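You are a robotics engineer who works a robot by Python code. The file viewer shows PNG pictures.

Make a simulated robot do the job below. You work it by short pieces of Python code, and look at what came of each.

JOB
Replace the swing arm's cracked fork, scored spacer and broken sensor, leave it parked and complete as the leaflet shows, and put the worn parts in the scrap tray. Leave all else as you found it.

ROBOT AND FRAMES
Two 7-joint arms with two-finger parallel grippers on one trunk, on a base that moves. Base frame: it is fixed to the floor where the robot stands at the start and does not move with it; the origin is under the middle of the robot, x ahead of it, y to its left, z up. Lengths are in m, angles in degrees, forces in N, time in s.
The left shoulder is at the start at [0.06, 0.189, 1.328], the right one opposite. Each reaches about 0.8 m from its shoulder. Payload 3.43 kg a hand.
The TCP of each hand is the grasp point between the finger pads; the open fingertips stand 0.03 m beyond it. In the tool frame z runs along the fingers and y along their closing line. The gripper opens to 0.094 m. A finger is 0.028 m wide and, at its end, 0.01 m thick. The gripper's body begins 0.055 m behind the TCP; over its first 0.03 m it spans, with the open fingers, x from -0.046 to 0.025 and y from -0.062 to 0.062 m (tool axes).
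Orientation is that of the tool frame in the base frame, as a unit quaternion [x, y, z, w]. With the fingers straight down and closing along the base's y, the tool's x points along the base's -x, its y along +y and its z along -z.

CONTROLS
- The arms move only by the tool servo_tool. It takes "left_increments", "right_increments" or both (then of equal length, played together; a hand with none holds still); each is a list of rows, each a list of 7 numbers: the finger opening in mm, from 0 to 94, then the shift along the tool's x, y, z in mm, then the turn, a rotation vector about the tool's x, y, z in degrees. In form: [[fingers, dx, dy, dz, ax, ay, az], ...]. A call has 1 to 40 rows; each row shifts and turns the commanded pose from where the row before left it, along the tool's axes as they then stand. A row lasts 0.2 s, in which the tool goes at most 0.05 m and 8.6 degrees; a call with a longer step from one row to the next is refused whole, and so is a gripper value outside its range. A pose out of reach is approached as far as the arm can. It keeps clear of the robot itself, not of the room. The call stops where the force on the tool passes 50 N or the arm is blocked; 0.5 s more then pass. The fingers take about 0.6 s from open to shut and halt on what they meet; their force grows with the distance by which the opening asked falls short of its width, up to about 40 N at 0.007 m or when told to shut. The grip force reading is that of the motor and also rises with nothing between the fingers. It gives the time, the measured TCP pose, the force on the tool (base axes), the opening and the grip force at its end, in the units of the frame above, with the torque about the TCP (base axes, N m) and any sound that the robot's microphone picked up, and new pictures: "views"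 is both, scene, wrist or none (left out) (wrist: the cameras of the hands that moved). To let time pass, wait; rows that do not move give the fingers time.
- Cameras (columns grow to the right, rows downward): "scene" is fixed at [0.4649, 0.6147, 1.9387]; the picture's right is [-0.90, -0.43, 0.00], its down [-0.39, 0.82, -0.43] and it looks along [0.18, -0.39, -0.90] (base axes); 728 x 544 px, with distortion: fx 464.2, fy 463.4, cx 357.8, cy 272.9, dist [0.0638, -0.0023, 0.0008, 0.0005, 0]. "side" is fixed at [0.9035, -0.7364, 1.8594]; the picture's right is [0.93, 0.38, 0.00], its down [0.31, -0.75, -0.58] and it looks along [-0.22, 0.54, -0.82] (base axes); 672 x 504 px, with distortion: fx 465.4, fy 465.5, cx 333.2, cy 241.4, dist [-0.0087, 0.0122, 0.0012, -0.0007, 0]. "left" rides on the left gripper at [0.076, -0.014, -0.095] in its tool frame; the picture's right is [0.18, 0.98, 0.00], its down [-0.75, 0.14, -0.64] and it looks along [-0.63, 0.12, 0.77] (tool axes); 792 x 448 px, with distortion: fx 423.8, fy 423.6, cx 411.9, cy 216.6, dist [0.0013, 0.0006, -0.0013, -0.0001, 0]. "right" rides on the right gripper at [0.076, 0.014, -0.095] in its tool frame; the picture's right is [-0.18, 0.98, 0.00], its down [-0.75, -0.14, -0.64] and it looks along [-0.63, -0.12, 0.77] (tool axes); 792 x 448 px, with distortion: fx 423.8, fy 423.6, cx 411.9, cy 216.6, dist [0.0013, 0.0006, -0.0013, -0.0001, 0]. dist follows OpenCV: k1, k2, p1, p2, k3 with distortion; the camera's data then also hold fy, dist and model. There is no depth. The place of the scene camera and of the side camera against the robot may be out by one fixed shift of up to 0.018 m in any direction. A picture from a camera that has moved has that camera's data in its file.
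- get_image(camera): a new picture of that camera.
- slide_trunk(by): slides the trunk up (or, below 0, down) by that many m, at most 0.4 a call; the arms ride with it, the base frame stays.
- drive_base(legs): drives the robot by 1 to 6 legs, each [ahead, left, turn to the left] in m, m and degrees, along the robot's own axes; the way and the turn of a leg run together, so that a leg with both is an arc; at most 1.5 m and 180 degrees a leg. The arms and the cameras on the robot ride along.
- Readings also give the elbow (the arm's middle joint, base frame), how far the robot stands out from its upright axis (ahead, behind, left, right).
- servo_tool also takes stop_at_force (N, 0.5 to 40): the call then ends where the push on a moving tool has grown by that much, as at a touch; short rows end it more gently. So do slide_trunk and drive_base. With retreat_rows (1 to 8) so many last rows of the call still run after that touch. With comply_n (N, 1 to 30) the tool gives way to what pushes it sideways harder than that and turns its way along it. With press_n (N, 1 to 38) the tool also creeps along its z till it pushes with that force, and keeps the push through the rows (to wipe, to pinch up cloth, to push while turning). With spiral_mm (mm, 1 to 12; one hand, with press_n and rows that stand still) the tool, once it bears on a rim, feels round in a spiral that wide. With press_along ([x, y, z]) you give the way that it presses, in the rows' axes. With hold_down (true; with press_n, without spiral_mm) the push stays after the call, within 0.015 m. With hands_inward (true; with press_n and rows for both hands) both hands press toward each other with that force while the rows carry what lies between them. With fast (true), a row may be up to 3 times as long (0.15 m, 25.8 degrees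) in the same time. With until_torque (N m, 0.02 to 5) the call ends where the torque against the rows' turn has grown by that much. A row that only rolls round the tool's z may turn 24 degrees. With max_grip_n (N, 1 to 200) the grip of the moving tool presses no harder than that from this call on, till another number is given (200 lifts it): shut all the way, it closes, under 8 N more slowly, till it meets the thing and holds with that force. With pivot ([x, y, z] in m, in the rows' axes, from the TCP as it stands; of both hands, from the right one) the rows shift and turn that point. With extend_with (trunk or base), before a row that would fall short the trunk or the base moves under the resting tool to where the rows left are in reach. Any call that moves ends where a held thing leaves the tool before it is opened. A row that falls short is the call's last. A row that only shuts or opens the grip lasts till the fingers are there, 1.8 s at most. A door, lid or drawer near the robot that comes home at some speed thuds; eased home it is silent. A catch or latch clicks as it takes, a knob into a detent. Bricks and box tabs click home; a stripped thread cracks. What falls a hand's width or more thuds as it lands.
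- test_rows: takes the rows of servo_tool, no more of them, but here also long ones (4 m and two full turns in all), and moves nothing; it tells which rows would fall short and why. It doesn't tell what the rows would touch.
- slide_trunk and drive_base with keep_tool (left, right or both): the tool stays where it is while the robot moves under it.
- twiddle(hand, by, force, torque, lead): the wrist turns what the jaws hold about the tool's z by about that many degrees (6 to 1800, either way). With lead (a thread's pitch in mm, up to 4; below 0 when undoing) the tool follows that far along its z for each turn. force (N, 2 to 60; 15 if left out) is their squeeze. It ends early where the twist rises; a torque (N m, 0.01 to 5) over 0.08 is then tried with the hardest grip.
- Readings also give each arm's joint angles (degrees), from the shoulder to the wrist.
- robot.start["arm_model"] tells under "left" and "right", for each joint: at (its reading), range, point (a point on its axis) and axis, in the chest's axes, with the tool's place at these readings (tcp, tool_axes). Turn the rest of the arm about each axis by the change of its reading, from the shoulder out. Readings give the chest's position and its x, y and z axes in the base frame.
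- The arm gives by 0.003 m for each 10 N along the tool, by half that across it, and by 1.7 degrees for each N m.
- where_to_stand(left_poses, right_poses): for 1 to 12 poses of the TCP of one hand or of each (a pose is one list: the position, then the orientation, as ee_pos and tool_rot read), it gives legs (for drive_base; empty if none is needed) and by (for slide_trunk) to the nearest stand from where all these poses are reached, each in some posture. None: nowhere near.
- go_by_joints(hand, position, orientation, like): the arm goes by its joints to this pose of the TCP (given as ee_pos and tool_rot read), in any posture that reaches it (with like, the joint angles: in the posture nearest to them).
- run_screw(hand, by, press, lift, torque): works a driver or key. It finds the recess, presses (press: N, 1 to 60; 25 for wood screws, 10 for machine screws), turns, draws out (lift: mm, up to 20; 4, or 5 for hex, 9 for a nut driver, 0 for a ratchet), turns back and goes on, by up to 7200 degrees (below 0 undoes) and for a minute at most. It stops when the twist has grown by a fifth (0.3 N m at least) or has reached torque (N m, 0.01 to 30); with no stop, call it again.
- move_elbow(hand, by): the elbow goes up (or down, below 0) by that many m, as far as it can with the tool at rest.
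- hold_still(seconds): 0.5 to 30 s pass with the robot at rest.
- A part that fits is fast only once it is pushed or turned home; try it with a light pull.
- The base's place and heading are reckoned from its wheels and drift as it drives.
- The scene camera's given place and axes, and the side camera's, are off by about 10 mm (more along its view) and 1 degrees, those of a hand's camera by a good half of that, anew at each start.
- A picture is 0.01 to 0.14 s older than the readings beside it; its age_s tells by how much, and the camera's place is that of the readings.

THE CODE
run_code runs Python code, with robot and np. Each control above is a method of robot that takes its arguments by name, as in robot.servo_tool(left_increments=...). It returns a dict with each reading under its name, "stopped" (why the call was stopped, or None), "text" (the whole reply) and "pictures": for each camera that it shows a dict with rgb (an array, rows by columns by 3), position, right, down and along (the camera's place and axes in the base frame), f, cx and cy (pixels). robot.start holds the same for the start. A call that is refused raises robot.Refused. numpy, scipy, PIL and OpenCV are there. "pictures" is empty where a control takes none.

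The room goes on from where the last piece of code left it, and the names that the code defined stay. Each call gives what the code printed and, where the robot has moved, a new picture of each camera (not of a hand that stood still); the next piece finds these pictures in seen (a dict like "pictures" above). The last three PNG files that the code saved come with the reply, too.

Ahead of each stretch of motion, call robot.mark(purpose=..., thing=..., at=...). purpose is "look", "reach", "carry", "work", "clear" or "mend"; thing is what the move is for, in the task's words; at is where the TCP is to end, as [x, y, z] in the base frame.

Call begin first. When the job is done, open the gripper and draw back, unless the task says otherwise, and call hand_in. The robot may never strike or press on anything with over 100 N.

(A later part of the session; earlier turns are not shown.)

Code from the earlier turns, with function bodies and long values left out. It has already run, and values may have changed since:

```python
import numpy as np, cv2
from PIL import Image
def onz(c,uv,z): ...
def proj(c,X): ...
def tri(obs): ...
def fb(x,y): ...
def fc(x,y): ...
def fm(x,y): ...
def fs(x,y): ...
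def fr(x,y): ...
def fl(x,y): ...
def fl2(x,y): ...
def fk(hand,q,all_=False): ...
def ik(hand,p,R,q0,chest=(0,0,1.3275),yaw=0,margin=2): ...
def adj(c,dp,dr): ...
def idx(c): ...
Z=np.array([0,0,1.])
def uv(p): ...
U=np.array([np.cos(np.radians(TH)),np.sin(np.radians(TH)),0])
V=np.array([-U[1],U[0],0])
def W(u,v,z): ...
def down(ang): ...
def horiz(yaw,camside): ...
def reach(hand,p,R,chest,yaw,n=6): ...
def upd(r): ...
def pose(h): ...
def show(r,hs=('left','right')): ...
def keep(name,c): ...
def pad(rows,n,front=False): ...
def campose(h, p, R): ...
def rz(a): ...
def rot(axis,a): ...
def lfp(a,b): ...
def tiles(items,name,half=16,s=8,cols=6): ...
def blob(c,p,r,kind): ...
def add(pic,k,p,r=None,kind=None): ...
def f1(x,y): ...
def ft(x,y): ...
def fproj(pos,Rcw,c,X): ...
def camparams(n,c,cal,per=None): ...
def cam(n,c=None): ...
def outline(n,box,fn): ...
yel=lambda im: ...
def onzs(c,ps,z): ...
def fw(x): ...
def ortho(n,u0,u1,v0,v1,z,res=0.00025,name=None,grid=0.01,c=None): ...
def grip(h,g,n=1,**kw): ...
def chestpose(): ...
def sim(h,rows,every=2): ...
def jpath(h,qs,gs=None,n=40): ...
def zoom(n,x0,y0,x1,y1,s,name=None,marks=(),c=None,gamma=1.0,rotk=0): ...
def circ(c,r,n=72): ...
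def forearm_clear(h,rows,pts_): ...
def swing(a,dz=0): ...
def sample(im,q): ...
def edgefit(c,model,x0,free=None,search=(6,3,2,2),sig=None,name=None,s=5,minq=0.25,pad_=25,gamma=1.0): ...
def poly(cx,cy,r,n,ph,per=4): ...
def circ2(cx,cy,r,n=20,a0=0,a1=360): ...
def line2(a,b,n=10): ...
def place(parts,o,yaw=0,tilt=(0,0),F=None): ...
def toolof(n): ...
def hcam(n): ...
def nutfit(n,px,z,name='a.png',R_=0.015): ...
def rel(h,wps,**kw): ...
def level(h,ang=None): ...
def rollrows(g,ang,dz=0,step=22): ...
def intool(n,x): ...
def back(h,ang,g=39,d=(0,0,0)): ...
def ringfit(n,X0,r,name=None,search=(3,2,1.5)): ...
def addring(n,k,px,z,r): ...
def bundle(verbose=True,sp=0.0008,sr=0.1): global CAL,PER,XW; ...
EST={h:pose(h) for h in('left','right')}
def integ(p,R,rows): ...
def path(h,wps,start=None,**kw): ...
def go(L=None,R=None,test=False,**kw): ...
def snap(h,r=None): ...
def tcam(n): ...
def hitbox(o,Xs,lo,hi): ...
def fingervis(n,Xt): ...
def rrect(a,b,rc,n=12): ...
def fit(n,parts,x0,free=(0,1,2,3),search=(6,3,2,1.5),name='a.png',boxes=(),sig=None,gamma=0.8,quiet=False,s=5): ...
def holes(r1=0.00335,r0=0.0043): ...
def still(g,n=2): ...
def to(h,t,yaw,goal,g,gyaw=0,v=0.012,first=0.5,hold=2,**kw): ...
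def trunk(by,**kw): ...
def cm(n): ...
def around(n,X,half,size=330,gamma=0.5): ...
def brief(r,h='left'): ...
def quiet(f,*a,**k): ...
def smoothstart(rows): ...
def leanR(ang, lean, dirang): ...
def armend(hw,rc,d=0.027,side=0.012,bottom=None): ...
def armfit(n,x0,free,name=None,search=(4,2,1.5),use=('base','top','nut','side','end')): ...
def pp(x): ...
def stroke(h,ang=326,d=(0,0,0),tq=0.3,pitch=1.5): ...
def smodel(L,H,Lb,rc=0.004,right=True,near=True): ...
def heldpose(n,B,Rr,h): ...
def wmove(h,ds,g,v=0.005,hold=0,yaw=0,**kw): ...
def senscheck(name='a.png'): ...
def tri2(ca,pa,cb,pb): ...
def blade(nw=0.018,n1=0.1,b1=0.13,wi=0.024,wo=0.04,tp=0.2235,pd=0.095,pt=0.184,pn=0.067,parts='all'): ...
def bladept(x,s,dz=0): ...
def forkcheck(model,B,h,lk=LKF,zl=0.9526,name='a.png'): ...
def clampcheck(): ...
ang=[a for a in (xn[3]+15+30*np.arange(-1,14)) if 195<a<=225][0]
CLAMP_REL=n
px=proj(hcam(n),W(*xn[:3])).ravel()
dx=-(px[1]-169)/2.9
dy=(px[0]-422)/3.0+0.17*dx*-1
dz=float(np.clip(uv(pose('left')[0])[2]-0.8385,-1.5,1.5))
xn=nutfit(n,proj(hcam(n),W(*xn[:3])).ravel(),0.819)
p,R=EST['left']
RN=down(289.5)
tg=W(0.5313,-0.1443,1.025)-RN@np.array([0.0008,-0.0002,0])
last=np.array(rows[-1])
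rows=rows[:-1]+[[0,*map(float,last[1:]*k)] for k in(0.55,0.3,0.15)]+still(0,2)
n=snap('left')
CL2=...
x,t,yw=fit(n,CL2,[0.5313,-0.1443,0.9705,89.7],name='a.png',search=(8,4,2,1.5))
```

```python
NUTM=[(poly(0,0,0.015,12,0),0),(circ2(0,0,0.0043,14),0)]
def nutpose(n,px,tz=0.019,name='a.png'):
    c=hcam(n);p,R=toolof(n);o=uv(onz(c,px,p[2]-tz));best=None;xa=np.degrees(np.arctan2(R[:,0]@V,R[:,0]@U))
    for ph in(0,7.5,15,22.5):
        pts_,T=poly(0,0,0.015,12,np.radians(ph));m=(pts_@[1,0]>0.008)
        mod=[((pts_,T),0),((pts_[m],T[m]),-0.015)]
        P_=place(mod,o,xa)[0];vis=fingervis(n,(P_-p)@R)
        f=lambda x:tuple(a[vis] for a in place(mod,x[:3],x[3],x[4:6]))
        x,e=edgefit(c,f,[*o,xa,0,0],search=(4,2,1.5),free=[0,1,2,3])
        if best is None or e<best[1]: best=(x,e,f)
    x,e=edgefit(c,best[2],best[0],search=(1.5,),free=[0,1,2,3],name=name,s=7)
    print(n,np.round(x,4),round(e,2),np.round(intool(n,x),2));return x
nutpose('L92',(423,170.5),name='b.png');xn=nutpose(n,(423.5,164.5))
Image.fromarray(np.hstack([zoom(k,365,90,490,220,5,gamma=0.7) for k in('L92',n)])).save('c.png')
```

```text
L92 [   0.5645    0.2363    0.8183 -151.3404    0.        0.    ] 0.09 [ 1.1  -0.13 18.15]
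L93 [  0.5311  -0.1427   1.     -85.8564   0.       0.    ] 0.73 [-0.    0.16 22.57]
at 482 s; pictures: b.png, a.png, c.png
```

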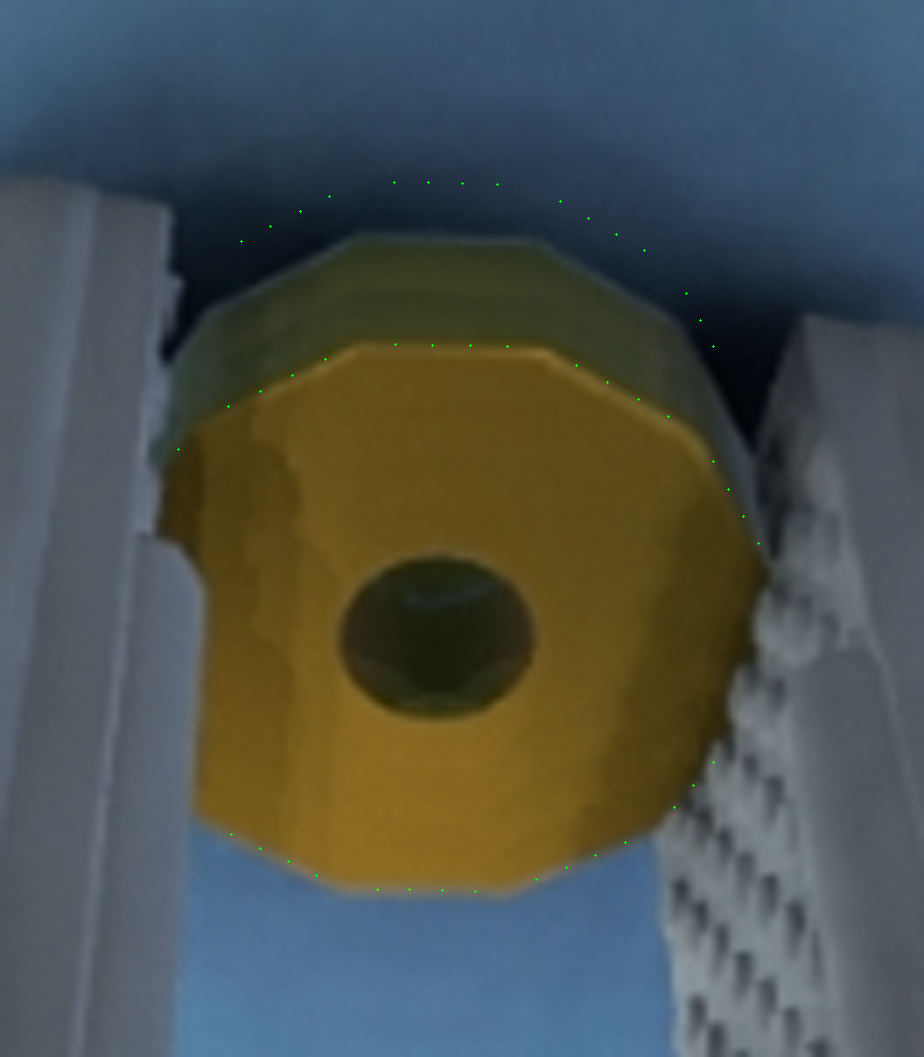

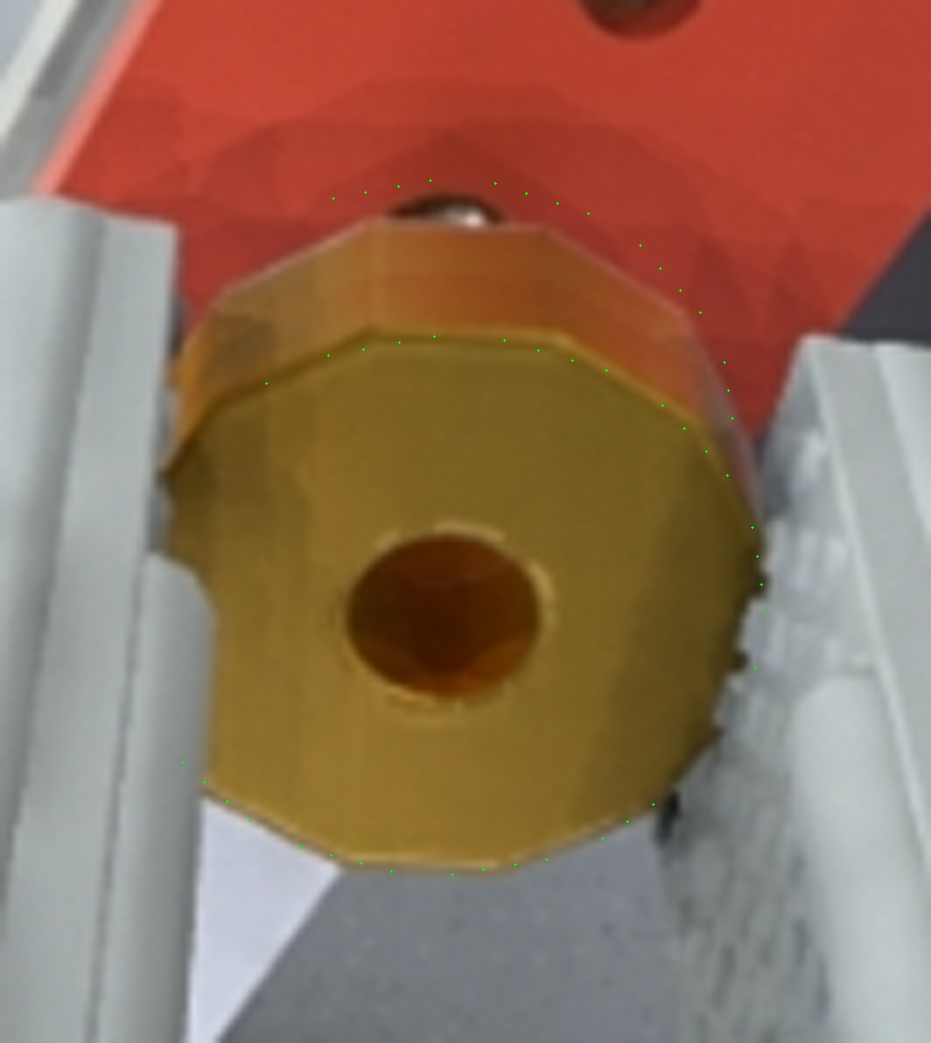

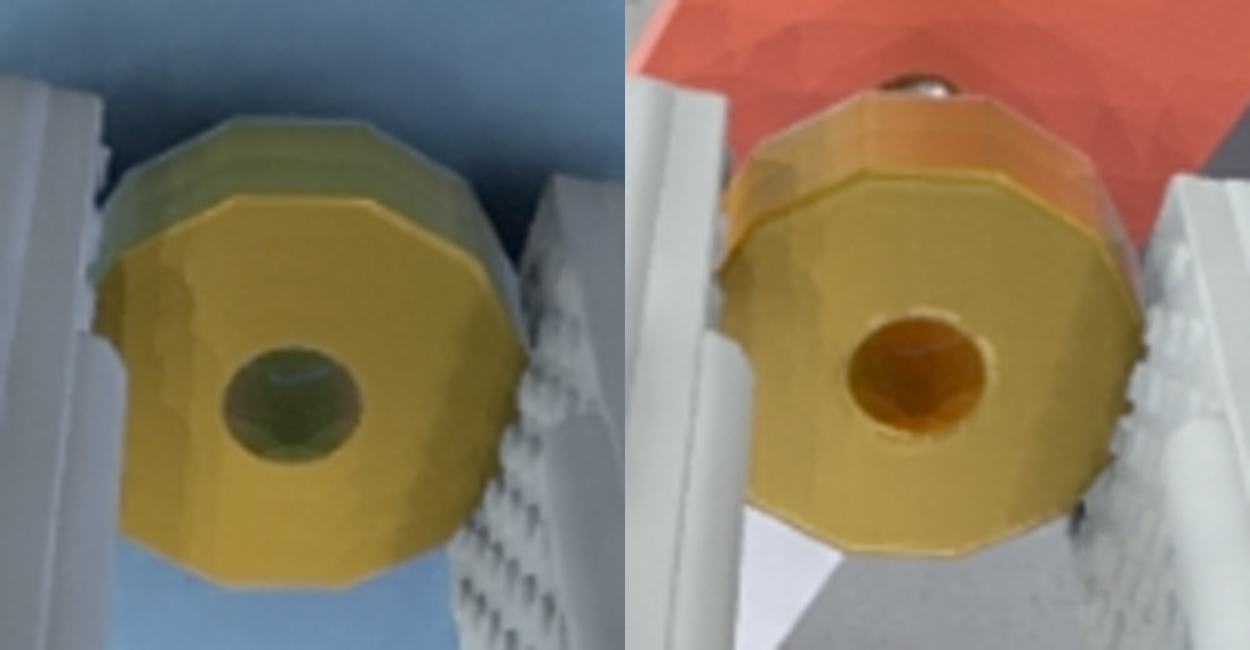

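```python
def nutpose(n,px,ph,tz=0.019,name='a.png',free=(0,1,2,3)):
    c=hcam(n);p,R=toolof(n);o=uv(onz(c,px,p[2]-tz));xa=np.degrees(np.arctan2(R[:,0]@V,R[:,0]@U))
    pts_,T=poly(0,0,0.015,12,np.radians(ph));m=(pts_@[1,0]>0.008)
    mod=[((pts_,T),0),((pts_[m],T[m]),-0.010),(circ2(0,0,0.0044,14),0)]
    P_=place(mod,o,xa)[0];vis=fingervis(n,(P_-p)@R)
    f=lambda x:tuple(a[vis] for a in place(mod,x[:3],x[3],x[4:6]))
    x,e=edgefit(c,f,[*o,xa,0,0],search=(3,2,1.5),free=list(free),name=name,s=7)
    print(n,np.round(x,4),round(x[3]-xa,1),round(e,2),np.round(intool(n,x),2));return x
nutpose('L92',(423,170.5),24,name='b.png');xn=nutpose(n,(423,164.5),24,tz=0.021);nutpose(n,(423,164.5),24,tz=0.021,free=range(6),name=None);
```

```text
L92 [   0.5645    0.2363    0.8184 -152.9083    0.        0.    ] 0.3 0.1 [ 1.12 -0.16 18.07]
L93 [  0.5319  -0.1439   1.0019 -71.1304   0.       0.    ] -0.5 0.2 [ 1.46 -0.24 20.75]
L93 [  0.532   -0.144    1.0022 -70.7997  -0.9784  -0.9903] -0.1 0.22 [ 1.55 -0.29 20.41]
at 482 s; pictures: b.png, a.png
```

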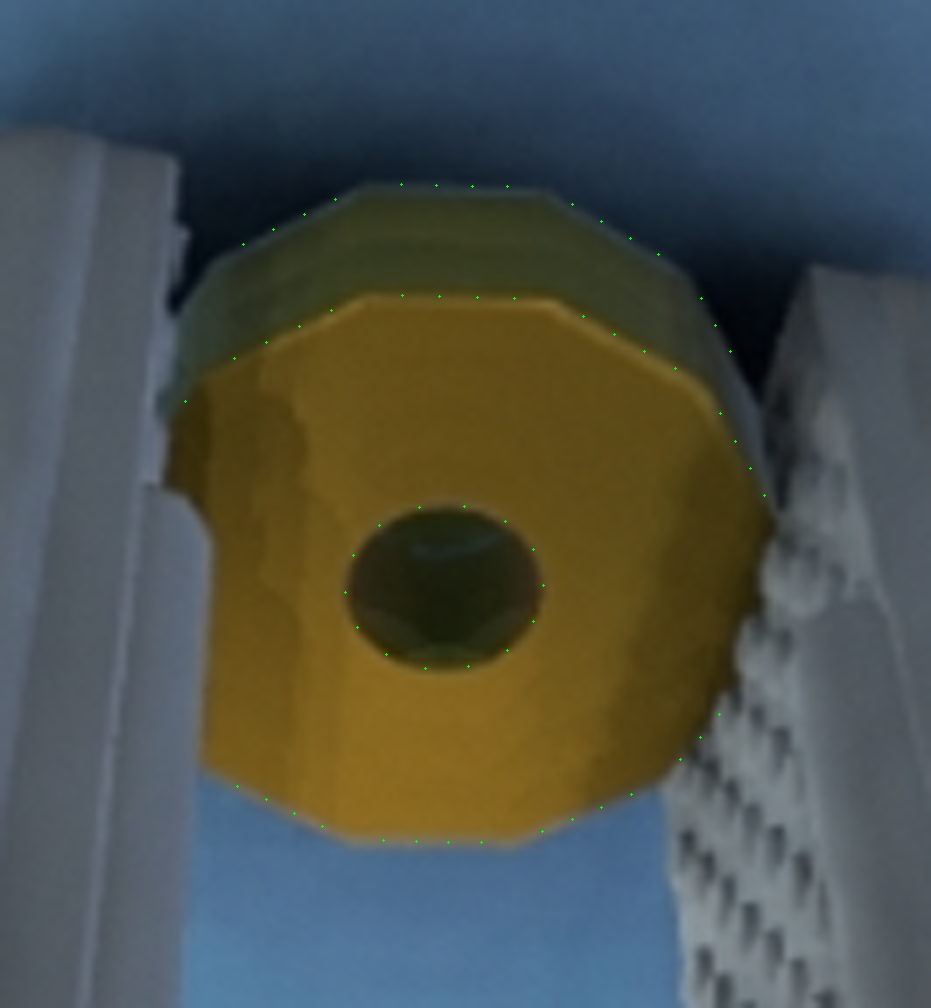

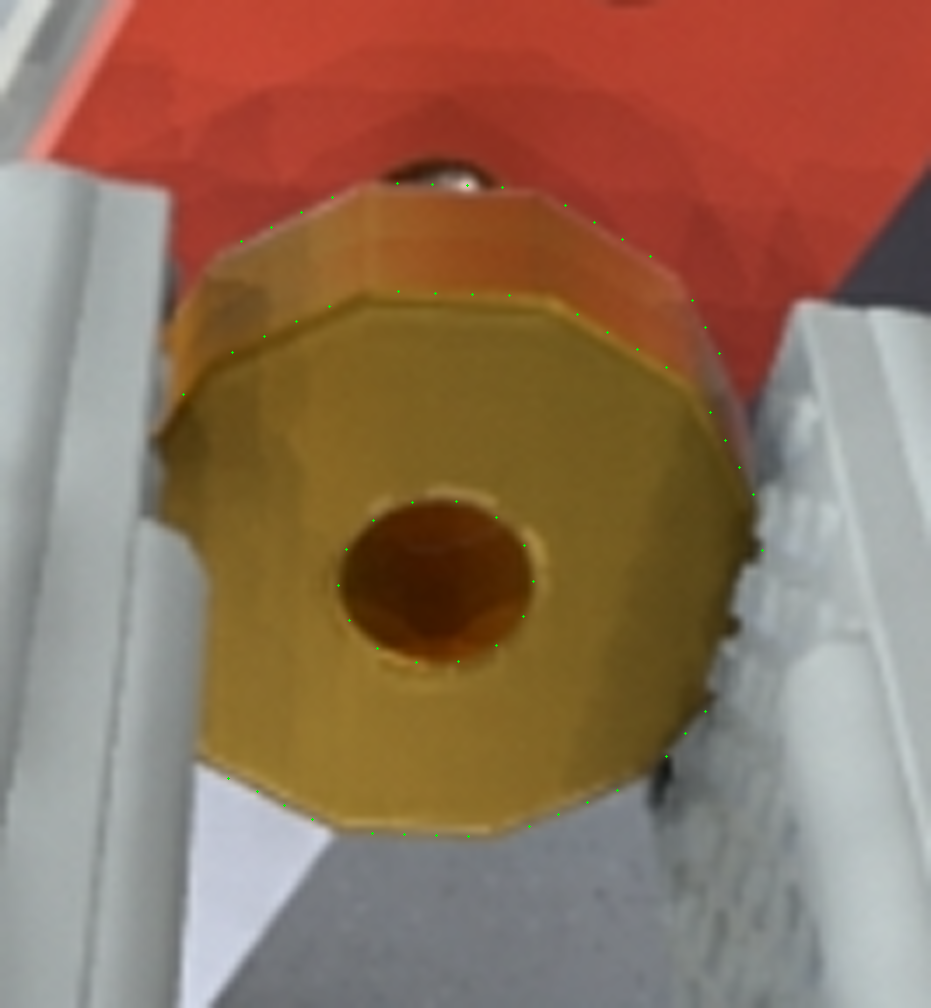

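```python
lv=level('left');print(lv)
rows=rel('left',[(0.5,0.5,3,[lv[0]*.5,lv[1]*.5,0],0),(0.5,0.5,14,[lv[0]*.5,lv[1]*.5,0],0)],v=0.003,smooth=0.001)
r=go(L=rows,stop_at_force=4)
n=snap('left');print(n)
x,t,yw=fit(n,CL2,[0.5313,-0.1443,0.9705,89.7],name='b.png',search=(6,4,2,1.5));xn=nutpose(n,(423,164.5),24,tz=0.021)
```

```text
[-0.3348  0.1385 -0.0004]
t 484.0 stopped: None
  left uvz [ 0.5305 -0.1438  1.0119] x [ 0.332 -0.943 -0.   ] z [-0.003 -0.001 -1.   ] F [1.0, 0.5, 3.1] T [0.07, -0.03, 0.03] w 0.0269 gf 39.7 q [-66.5, 68.2, 12.9, 48.0, 0.2, 50.9, 164.6]
  | left joints allow a turn about the tool's z of: [330.0, 0.0]
L94
L94 world [ 0.5309 -0.1453  0.9691] [89.84  0.    0.  ] | tool [ 1.54 -0.31 41.21] yaw -160.41 res 0.06 n 42
L94 [  0.5308  -0.1452   0.9895 -71.5271   0.       0.    ] -1.0 0.13 [ 1.45 -0.2  20.81]
at 484 s; pictures: scene, left, side, b.png, a.png
```

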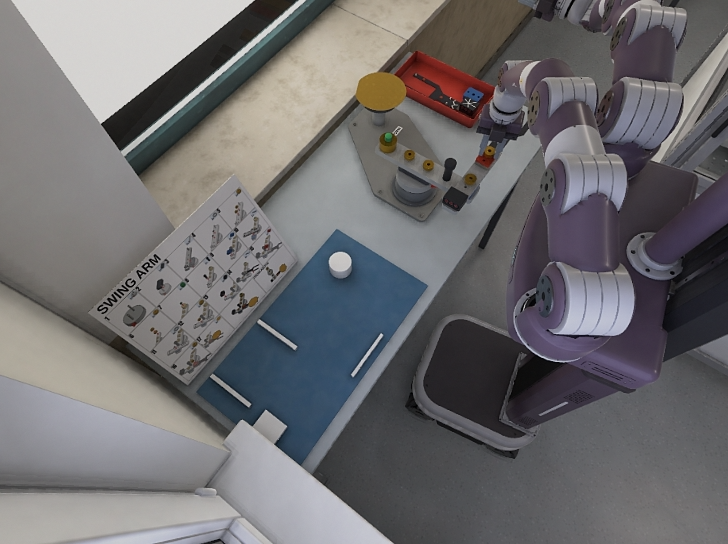

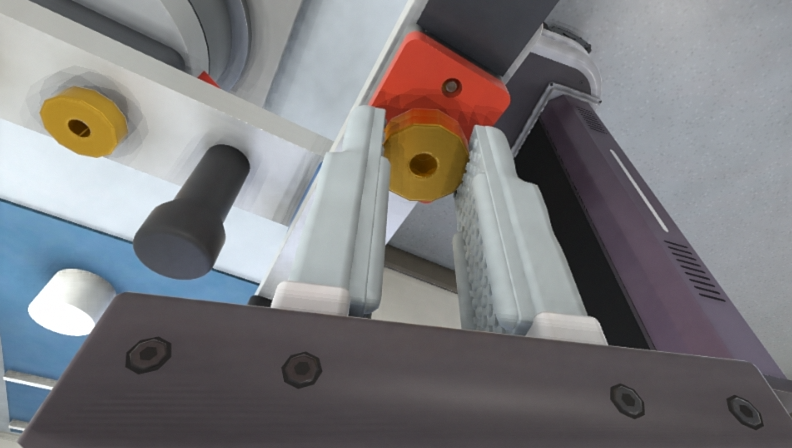

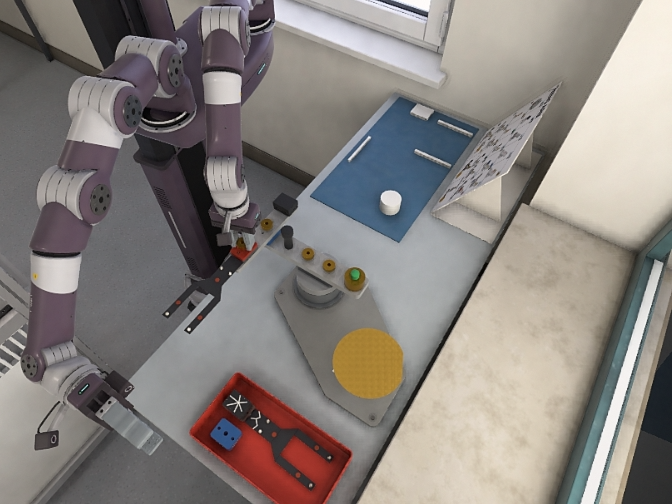

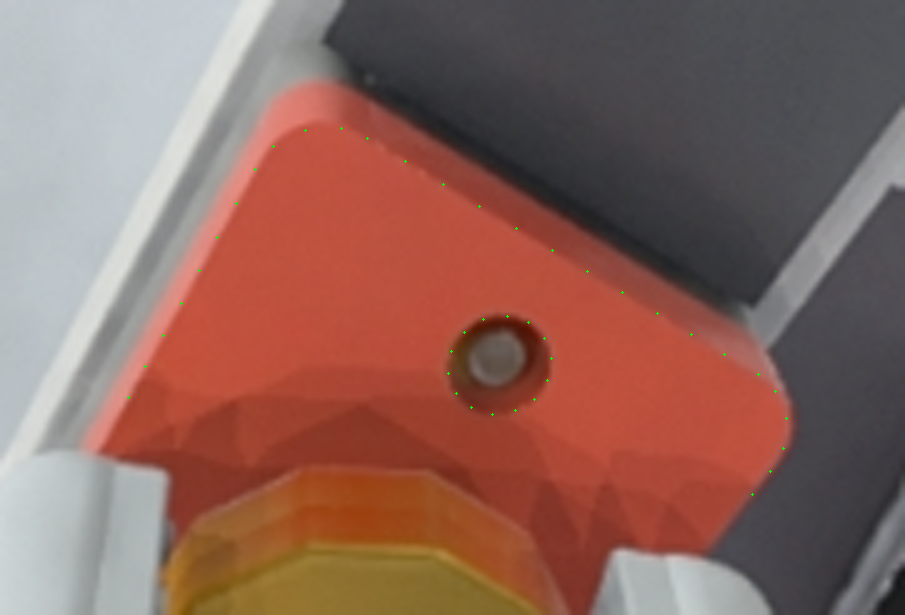

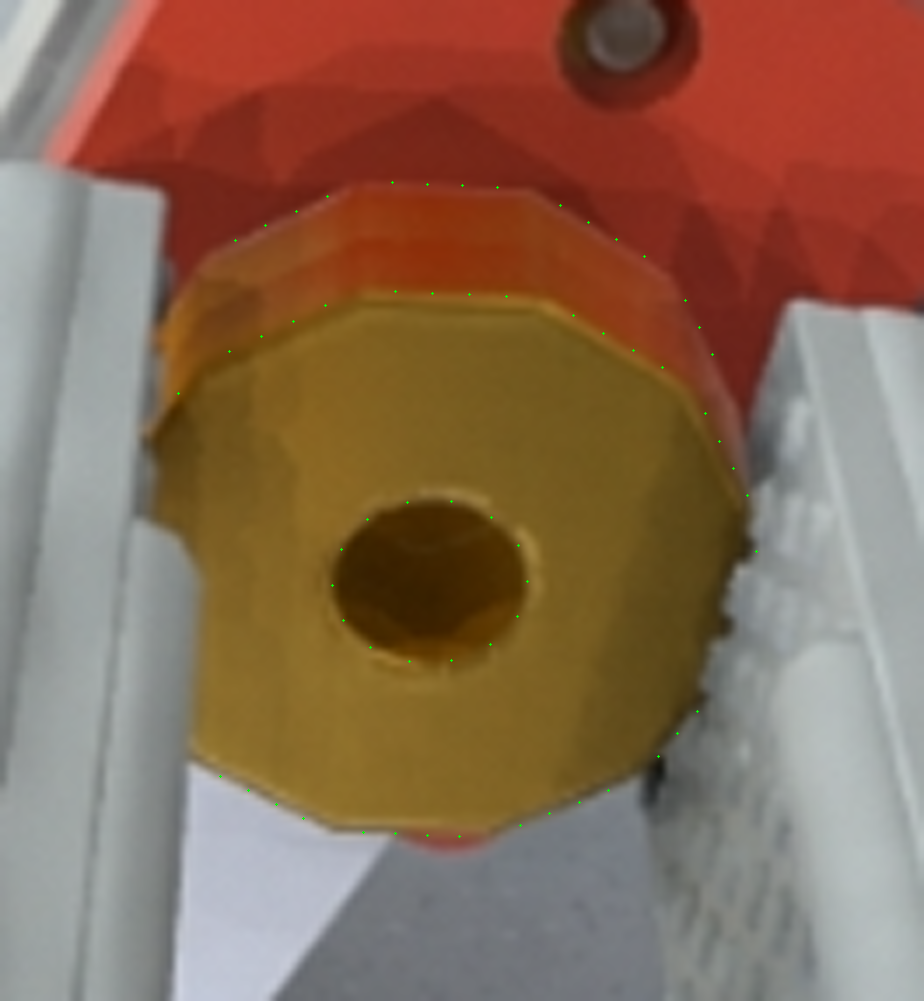

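```python
robot.mark(purpose='work',thing='fork nut',at=list(W(0.5313,-0.1443,1.005)))
rows=rollrows(0,326,1.36)
r=go(L=rows,until_torque=0.3,pivot=[0.0008,0.0001,0])
if not r['stopped']:
    r=go(L=[[0,0,0,-2.0,0,0,0]]+still(0,3));print(r.get('left_mean force'))
n=snap('left');xn=nutpose(n,(423,164.5),24,tz=0.021);EST['left']=pose('left')
```

```text
t 487.6 stopped: None
  left uvz [ 0.5305 -0.1448  1.0098] x [ 0.802 -0.598  0.002] z [ 0.002 -0.    -1.   ] F [1.7, 2.3, 3.9] T [0.0, 0.0, 0.04] w 0.0269 gf 40.1 q [-66.7, 68.5, 13.1, 47.4, -0.1, 50.9, -161.1]
  | left joints allow a turn about the tool's z of: [10.0, -330.0]
t 488.5 stopped: None
  left uvz [ 0.5305 -0.1448  1.0099] x [ 0.803 -0.595 -0.001] z [ 0.     0.002 -1.   ] F [0.9, 0.5, 0.9] T [-0.06, 0.0, -0.04] w 0.0269 gf 40.5 q [-66.6, 68.0, 13.3, 47.8, 0.0, 50.6, -161.1]
  | left joints allow a turn about the tool's z of: [10.0, -330.0]
[1.07, 0.09, 0.6]
L95 [  0.5305  -0.1443   0.9887 -37.8913   0.       0.    ] -1.3 0.12 [ 1.46 -0.27 20.76]
at 489 s; pictures: scene, left, side, a.png
```

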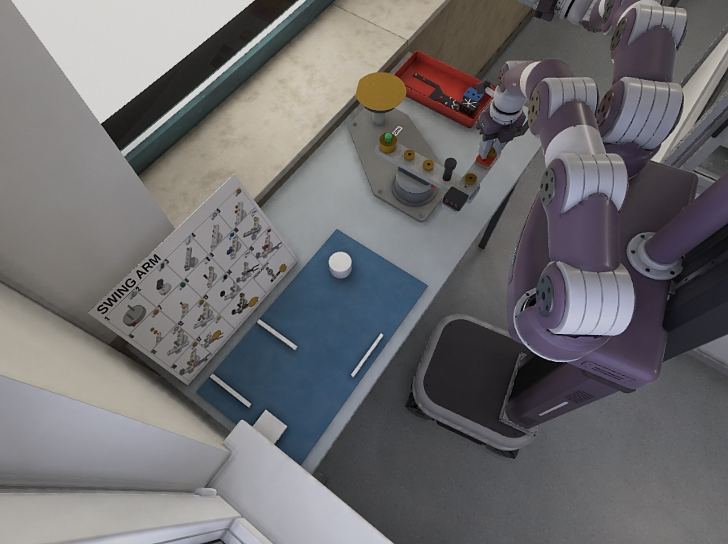

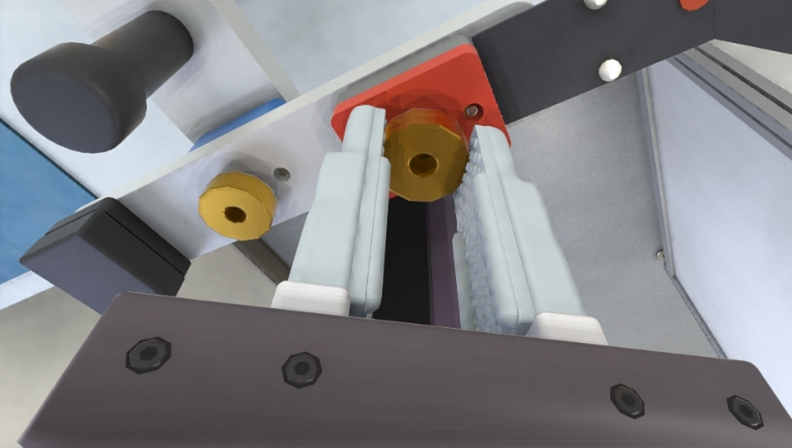

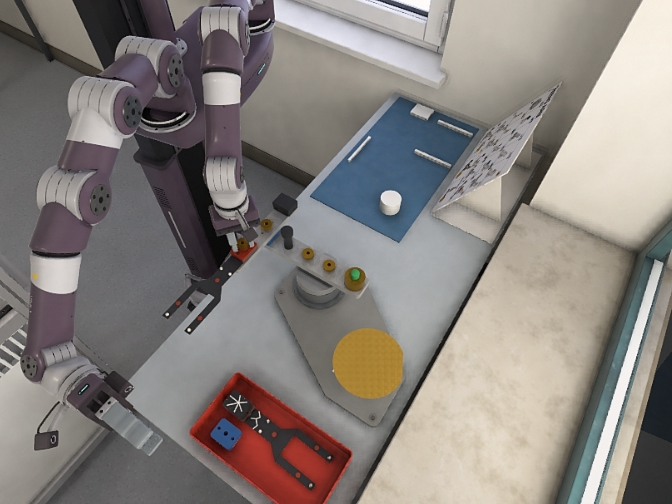

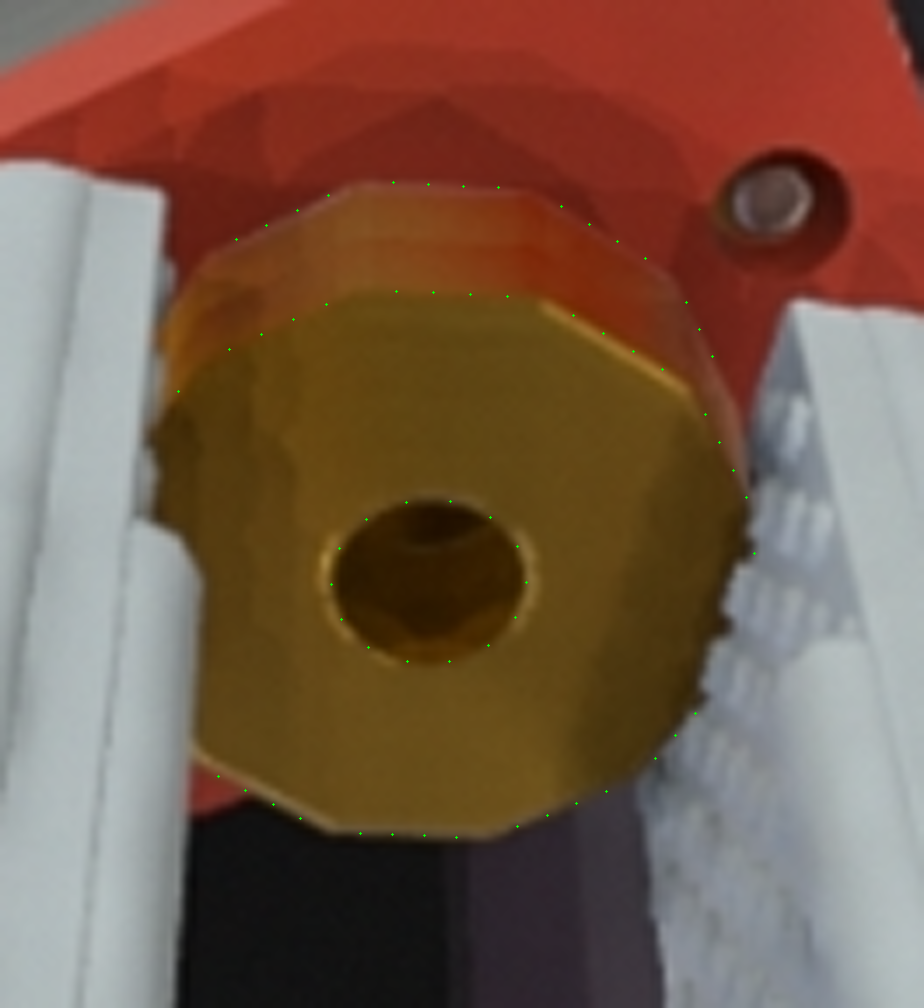

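```python
r=go(L=[[0,0,0,-1.1,0,0,0]]+still(0,3));print(r.get('left_mean force'))
n=snap('left')
CL3=[(line2((-0.027,-0.015),(-0.027,0.012),12),0),(line2((-0.022,-0.02),(0.022,-0.02),16),0),(circ2(-0.019,0,0.00335,14),0),(circ2(-0.022,-0.015,0.005,3,200,275),0),(circ2(0.022,-0.015,0.005,3,290,365),0)]
x,t,yw=fit(n,CL3,[0.5313,-0.1443,0.9700,89.7],name='b.png',search=(6,4,2,1.5));xn=nutpose(n,(423,164.5),24,tz=0.021)
```

```text
t 489.4 stopped: None
  left uvz [ 0.5306 -0.1448  1.0099] x [ 0.804 -0.594 -0.001] z [ 0.     0.002 -1.   ] F [-0.8, 2.2, -2.9] T [-0.1, 0.03, -0.02] w 0.0269 gf 39.7 q [-66.6, 68.2, 13.2, 47.6, 0.1, 50.8, -161.1]
  | left joints allow a turn about the tool's z of: [10.0, -330.0]
[-0.82, 1.08, -2.65]
L96 world [ 0.5306 -0.1446  0.9699] [90.01  0.    0.  ] | tool [ 1.7   0.01 39.67] yaw -126.54 res 0.11 n 40
L96 [  0.5306  -0.1443   0.9888 -37.5358   0.       0.    ] -1.0 0.16 [ 1.47 -0.27 20.76]
at 489 s; pictures: scene, side, b.png, a.png
```

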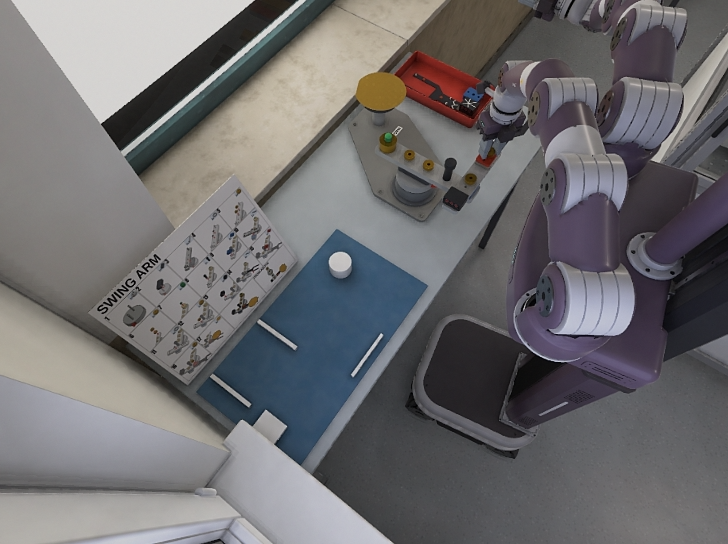

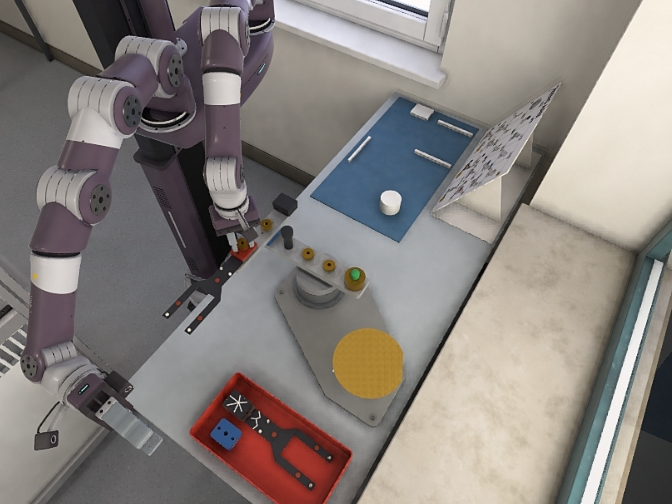

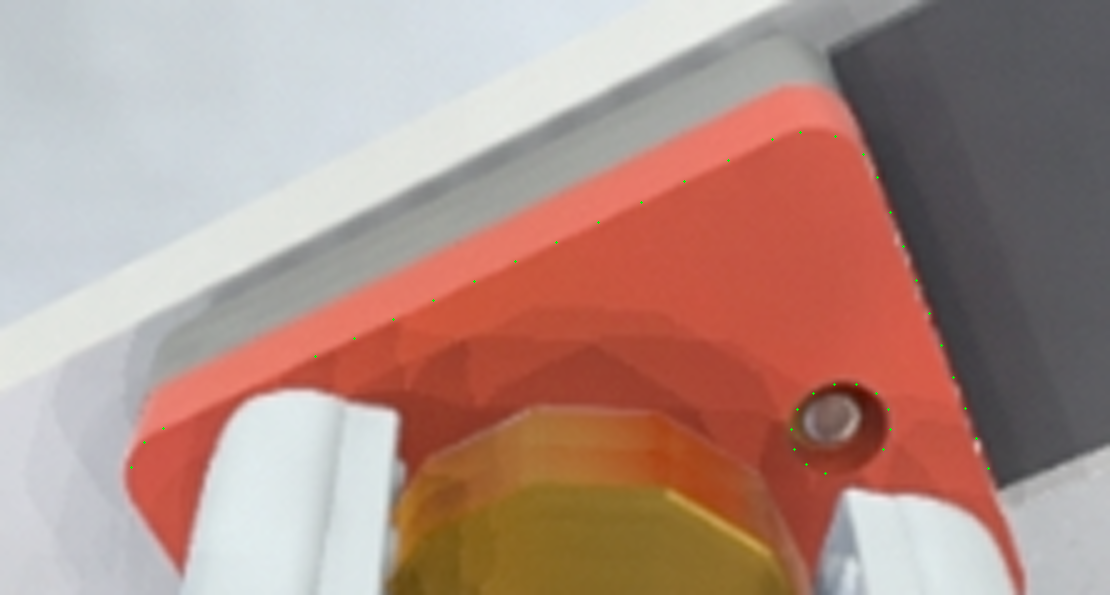

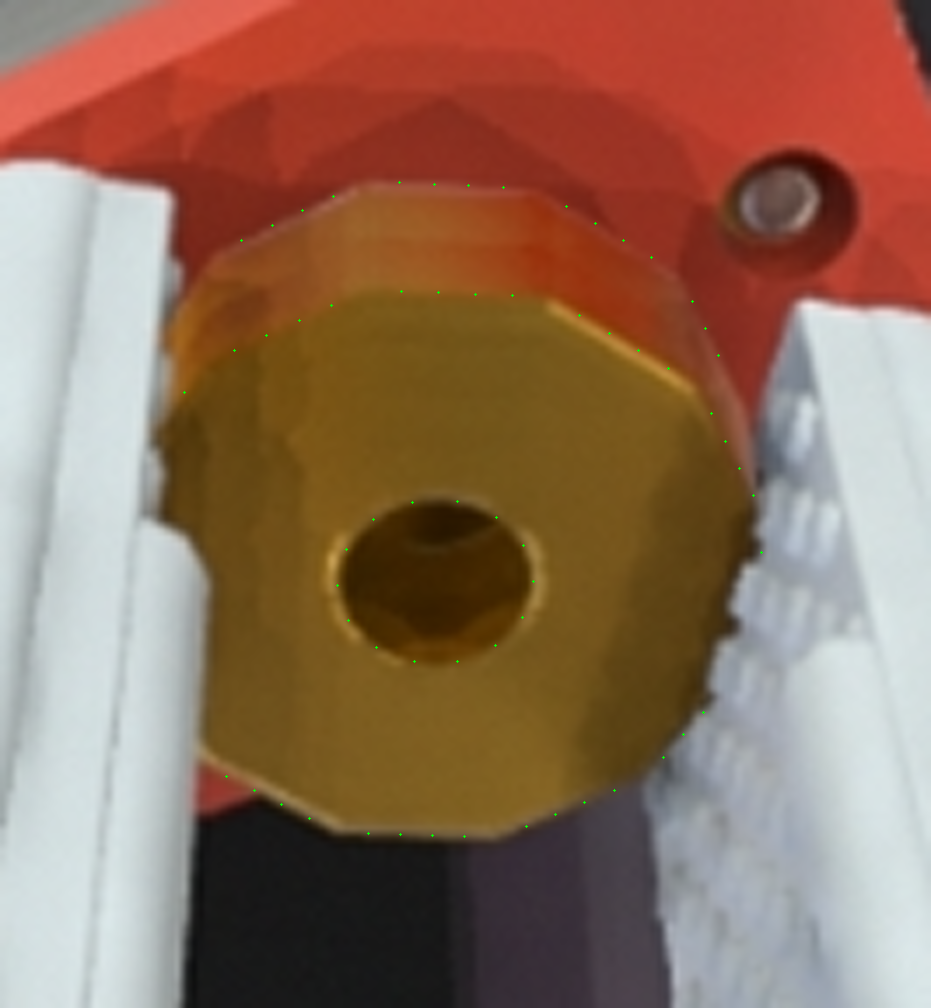

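```python
r=stroke('left',d=(0.8,0.05,2.1))
n=snap('left')
x,t,yw=fit(n,CL3,[0.5313,-0.1443,0.9700,89.7],name=None,search=(6,4,2,1.5));xn=nutfit(n,(422,170),uv(pose('left')[0])[2]-0.0194,name='a.png');print((xn[2]-x[2])*1000)
if not r['stopped']:
    F=np.array(r['left_force']);p,R=pose('left');d=R.T@(np.clip(F,-4,4)*[0.1,0.1,0.15])
    r=stroke('left',d=d)
    n=snap('left')
    x,t,yw=fit(n,CL3,[0.5313,-0.1443,0.9700,89.7],name=None,search=(6,4,2,1.5));xn=nutfit(n,(422,170),uv(pose('left')[0])[2]-0.0194,name='b.png');print((xn[2]-x[2])*1000)
```

```text
F [2.0, 1.2, 1.4] T [0.01, 0.01, 0.01] w 0.0285 z 1.0112 None
   F [0.7, 3.1, 2.1] T [0.01, -0.05, -0.01] w 0.0268 z 1.0085 None
   q7 -161.0 []
L97 world [ 0.5323 -0.1458  0.9727] [89.47  0.    0.  ] | tool [ 1.92 -0.15 36.92] yaw -126.3 res 0.12 n 38
L97 nut [ 0.5319 -0.1455  0.9896 31.0819] res 0.21 in tool mm [ 1.3868 -0.2775 20.0482]
16.8729437510764
   F [3.4, 1.2, -0.8] T [0.05, -0.04, 0.02] w 0.0281 z 1.0071 None
   F [2.7, 0.3, 0.1] T [0.0, -0.03, 0.02] w 0.0273 z 1.0072 None
   q7 -161.1 []
L98 world [ 0.5311 -0.1448  0.971 ] [88.48  0.    0.  ] | tool [ 0.26 -0.26 35.6 ] yaw -125.17 res 0.07 n 33
L98 nut [ 0.5308 -0.1446  0.987  15.9775] res 0.23 in tool mm [-0.087  -0.2159 19.6476]
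15.952559719281222
at 507 s; pictures: scene, left, side, a.png, b.png
```

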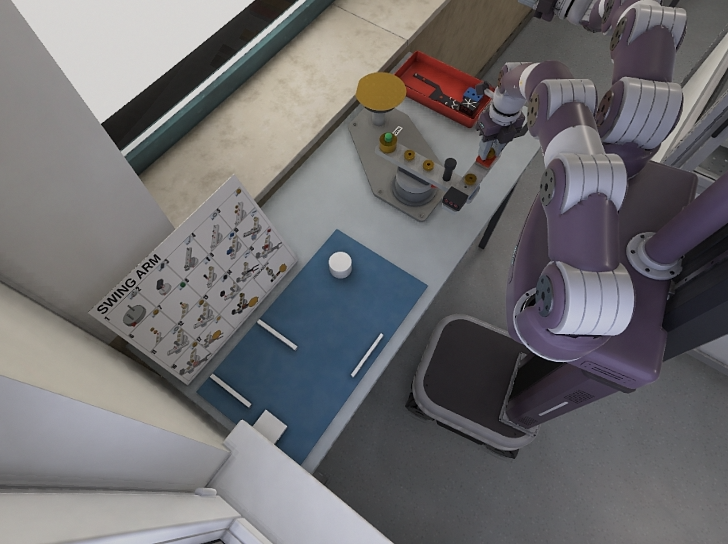

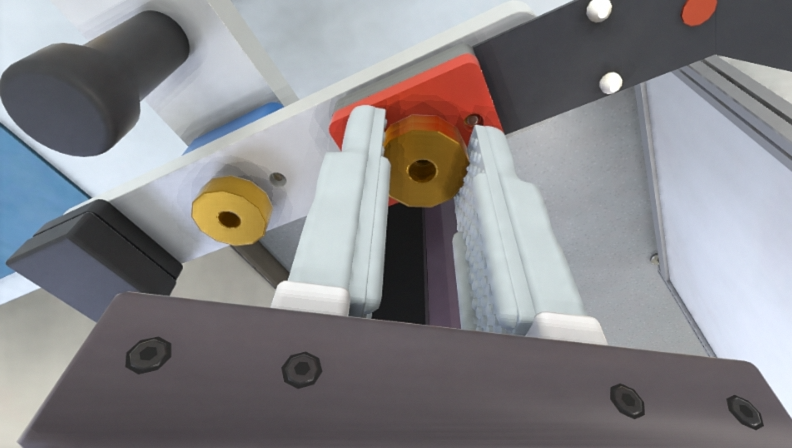

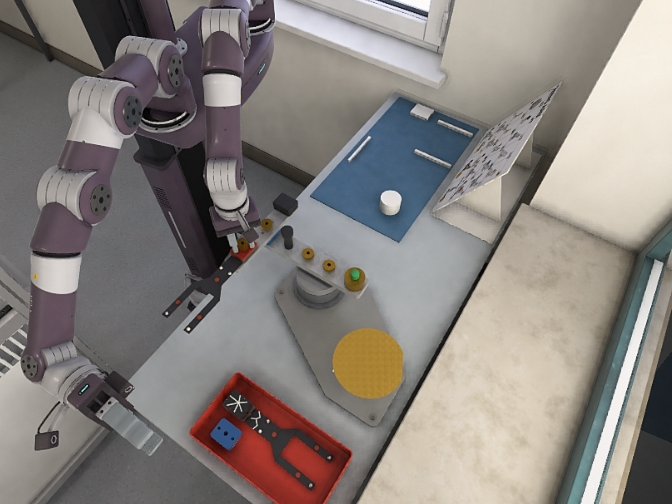

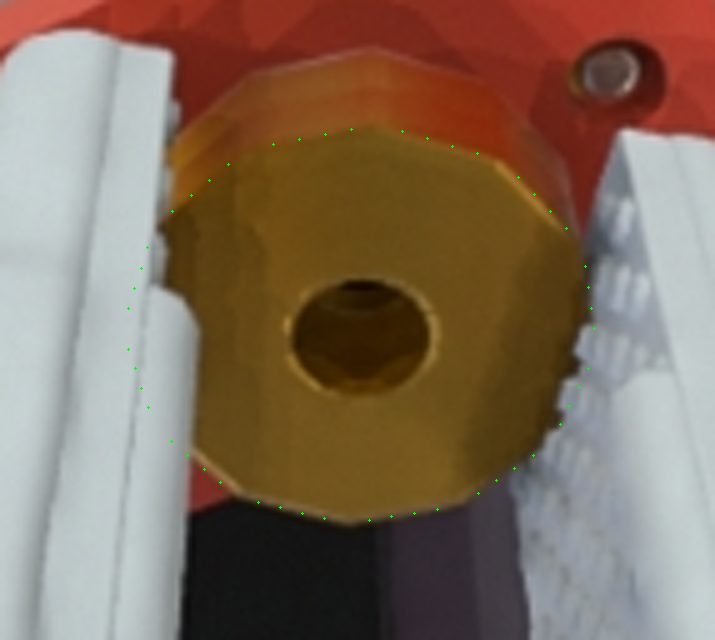

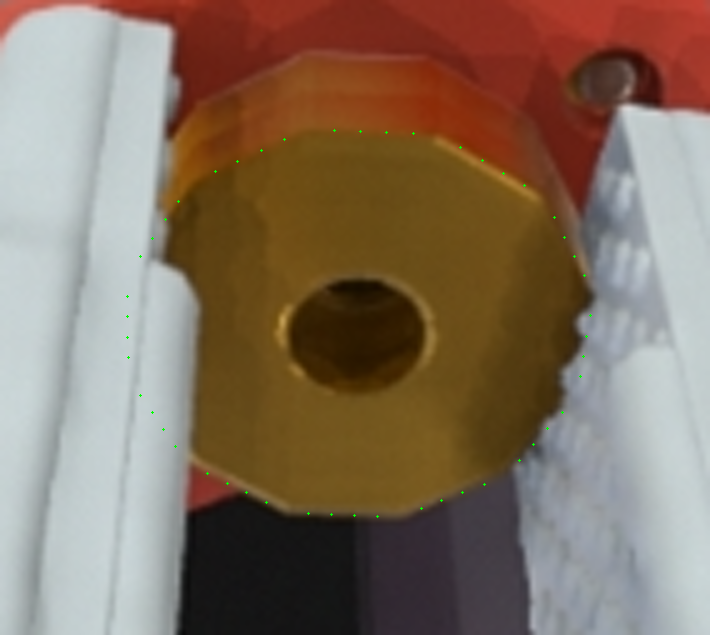

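```python
F=np.array(r['left_force']);p,R=pose('left');d=R.T@(np.clip(F,-4,4)*[0.12,0.12,0.15])
r=quiet(back,'left',-326,39,d);brief(r)
rows=[[0,0,0,1.5*a/360,0,0,a] for a in [10]+[18]*8+[14]+[10]*15+[8]]
print(sum(w[6] for w in rows))
r=go(L=rows,until_torque=0.3)
n=snap('left');xn=nutfit(n,(422,170),uv(pose('left')[0])[2]-0.0194,name='a.png')
```

```text
F [-1.4, 0.8, -0.5] T [0.0, 0.02, 0.05] w 0.0284 z 1.009 None
326
t 516.9 stopped: None
  left uvz [ 0.5309 -0.1452  1.007 ] x [ 0.801 -0.599 -0.002] z [ 0.001  0.004 -1.   ] F [3.0, 0.0, 0.9] T [-0.08, -0.04, 0.0] w 0.0269 gf 40.1 q [-66.7, 68.5, 13.9, 46.6, -0.2, 50.9, -161.1]
  | left joints allow a turn about the tool's z of: [10.0, -330.0]
L99 nut [ 0.5307 -0.1449  0.9865  0.0713] res 0.18 in tool mm [ 0.4662 -0.2052 20.5197]
at 517 s; pictures: scene, side, a.png
```

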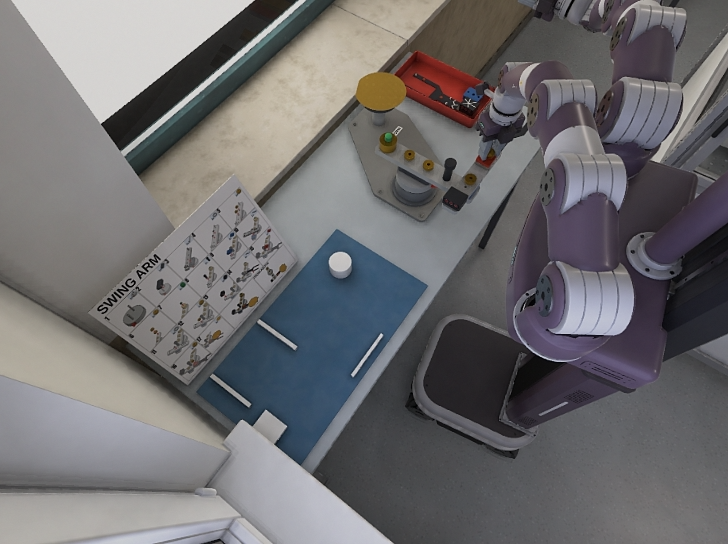

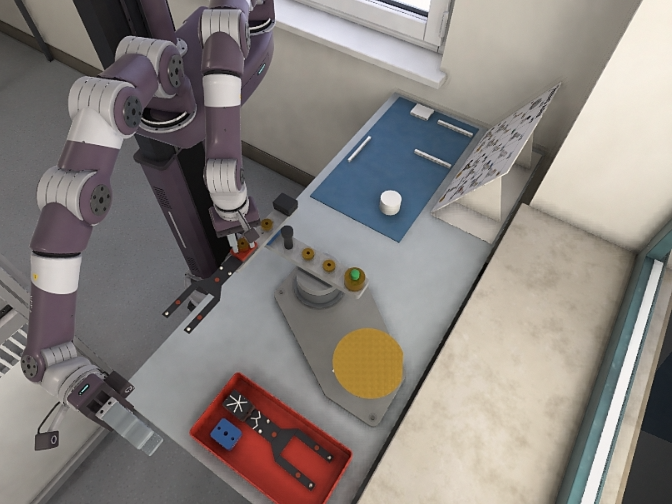

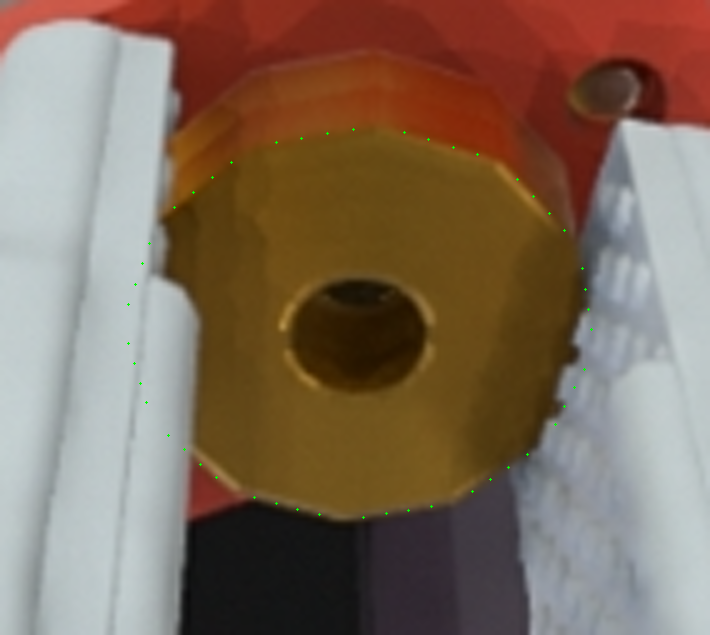

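```python
NK=[(line2((0.03,0.018),(0.098,0.018),14),0),(line2((0.03,-0.018),(0.098,-0.018),14),0),(circ2(0.095,0,0.005,12),0.001)]
for k in('L96','L97','L98','L99'):
    xb,_,_=fit(k,NK,[0.5313,-0.1445,0.9546,-90.3],name='a.png' if k=='L99' else None,search=(8,4,2,1.5),quiet=True)
    xl,_,_=fit(k,[(line2((-0.125,-0.022),(0.04,-0.022),30),0),(line2((0.0,0.022),(0.04,0.022),10),0),(circ2(-0.019,0,0.0035,14),0)],[0.5313,-0.059,0.952,89.8],name='b.png' if k=='L99' else None,search=(6,3,2,1.5),quiet=True)
    print(k,np.round(xb[:4],4),np.round(xl[:4],4))
F=np.array(r['left_force']);p,R=pose('left');d=R.T@(np.clip(F,-4,4)*[0.12,0.12,0.0])+[0,0,1.0]
r=quiet(back,'left',-326,39,d);brief(r)
rows=[[0,0,0,1.5*a/360,0,0,a] for a in [10]+[18]*6+[14]+[10]*19]
r=go(L=rows,until_torque=0.3)
n=snap('left');xn=nutfit(n,(422,170),uv(pose('left')[0])[2]-0.0194,name='c.png')
```

```text
L96 [  0.5318  -0.1432   0.9566 -90.015 ] [ 0.5294 -0.0584  0.9503 90.1293]
L97 [  0.533   -0.1444   0.9584 -90.5662] [ 0.5313 -0.0593  0.952  89.6682]
L98 [  0.5322  -0.1434   0.9573 -91.5061] [ 0.5318 -0.0588  0.9509 88.7076]
L99 [  0.532   -0.1486   0.9581 -91.7454] [ 0.532  -0.0587  0.951  88.4729]
   F [-1.7, 0.6, 0.5] T [0.03, 0.0, 0.0] w 0.028 z 1.0061 None
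t 527.4 stopped: stopped in row 21 (left hand): the torque grew by the amount asked; the commanded pose is now the measured one
  left uvz [ 0.5302 -0.1452  1.0047] x [ 0.782  0.623 -0.003] z [-0.004  0.    -1.   ] F [-0.6, -0.4, 0.0] T [-0.04, 0.0, -0.2] w 0.0269 gf 40.5 q [-66.5, 69.0, 13.9, 46.1, 0.3, 50.9, -86.1]
  | left joints allow a turn about the tool's z of: [80.0, -250.0]
  | stopped in row 21 (left hand): the torque grew by the amount asked; the commanded pose is now the measured one
L100 nut [ 0.53   -0.1456  0.9855  1.3767] res 0.43 in tool mm [ 0.4887 -0.1674 19.1222]
at 527 s; pictures: scene, left, side, a.png, b.png, c.png
```

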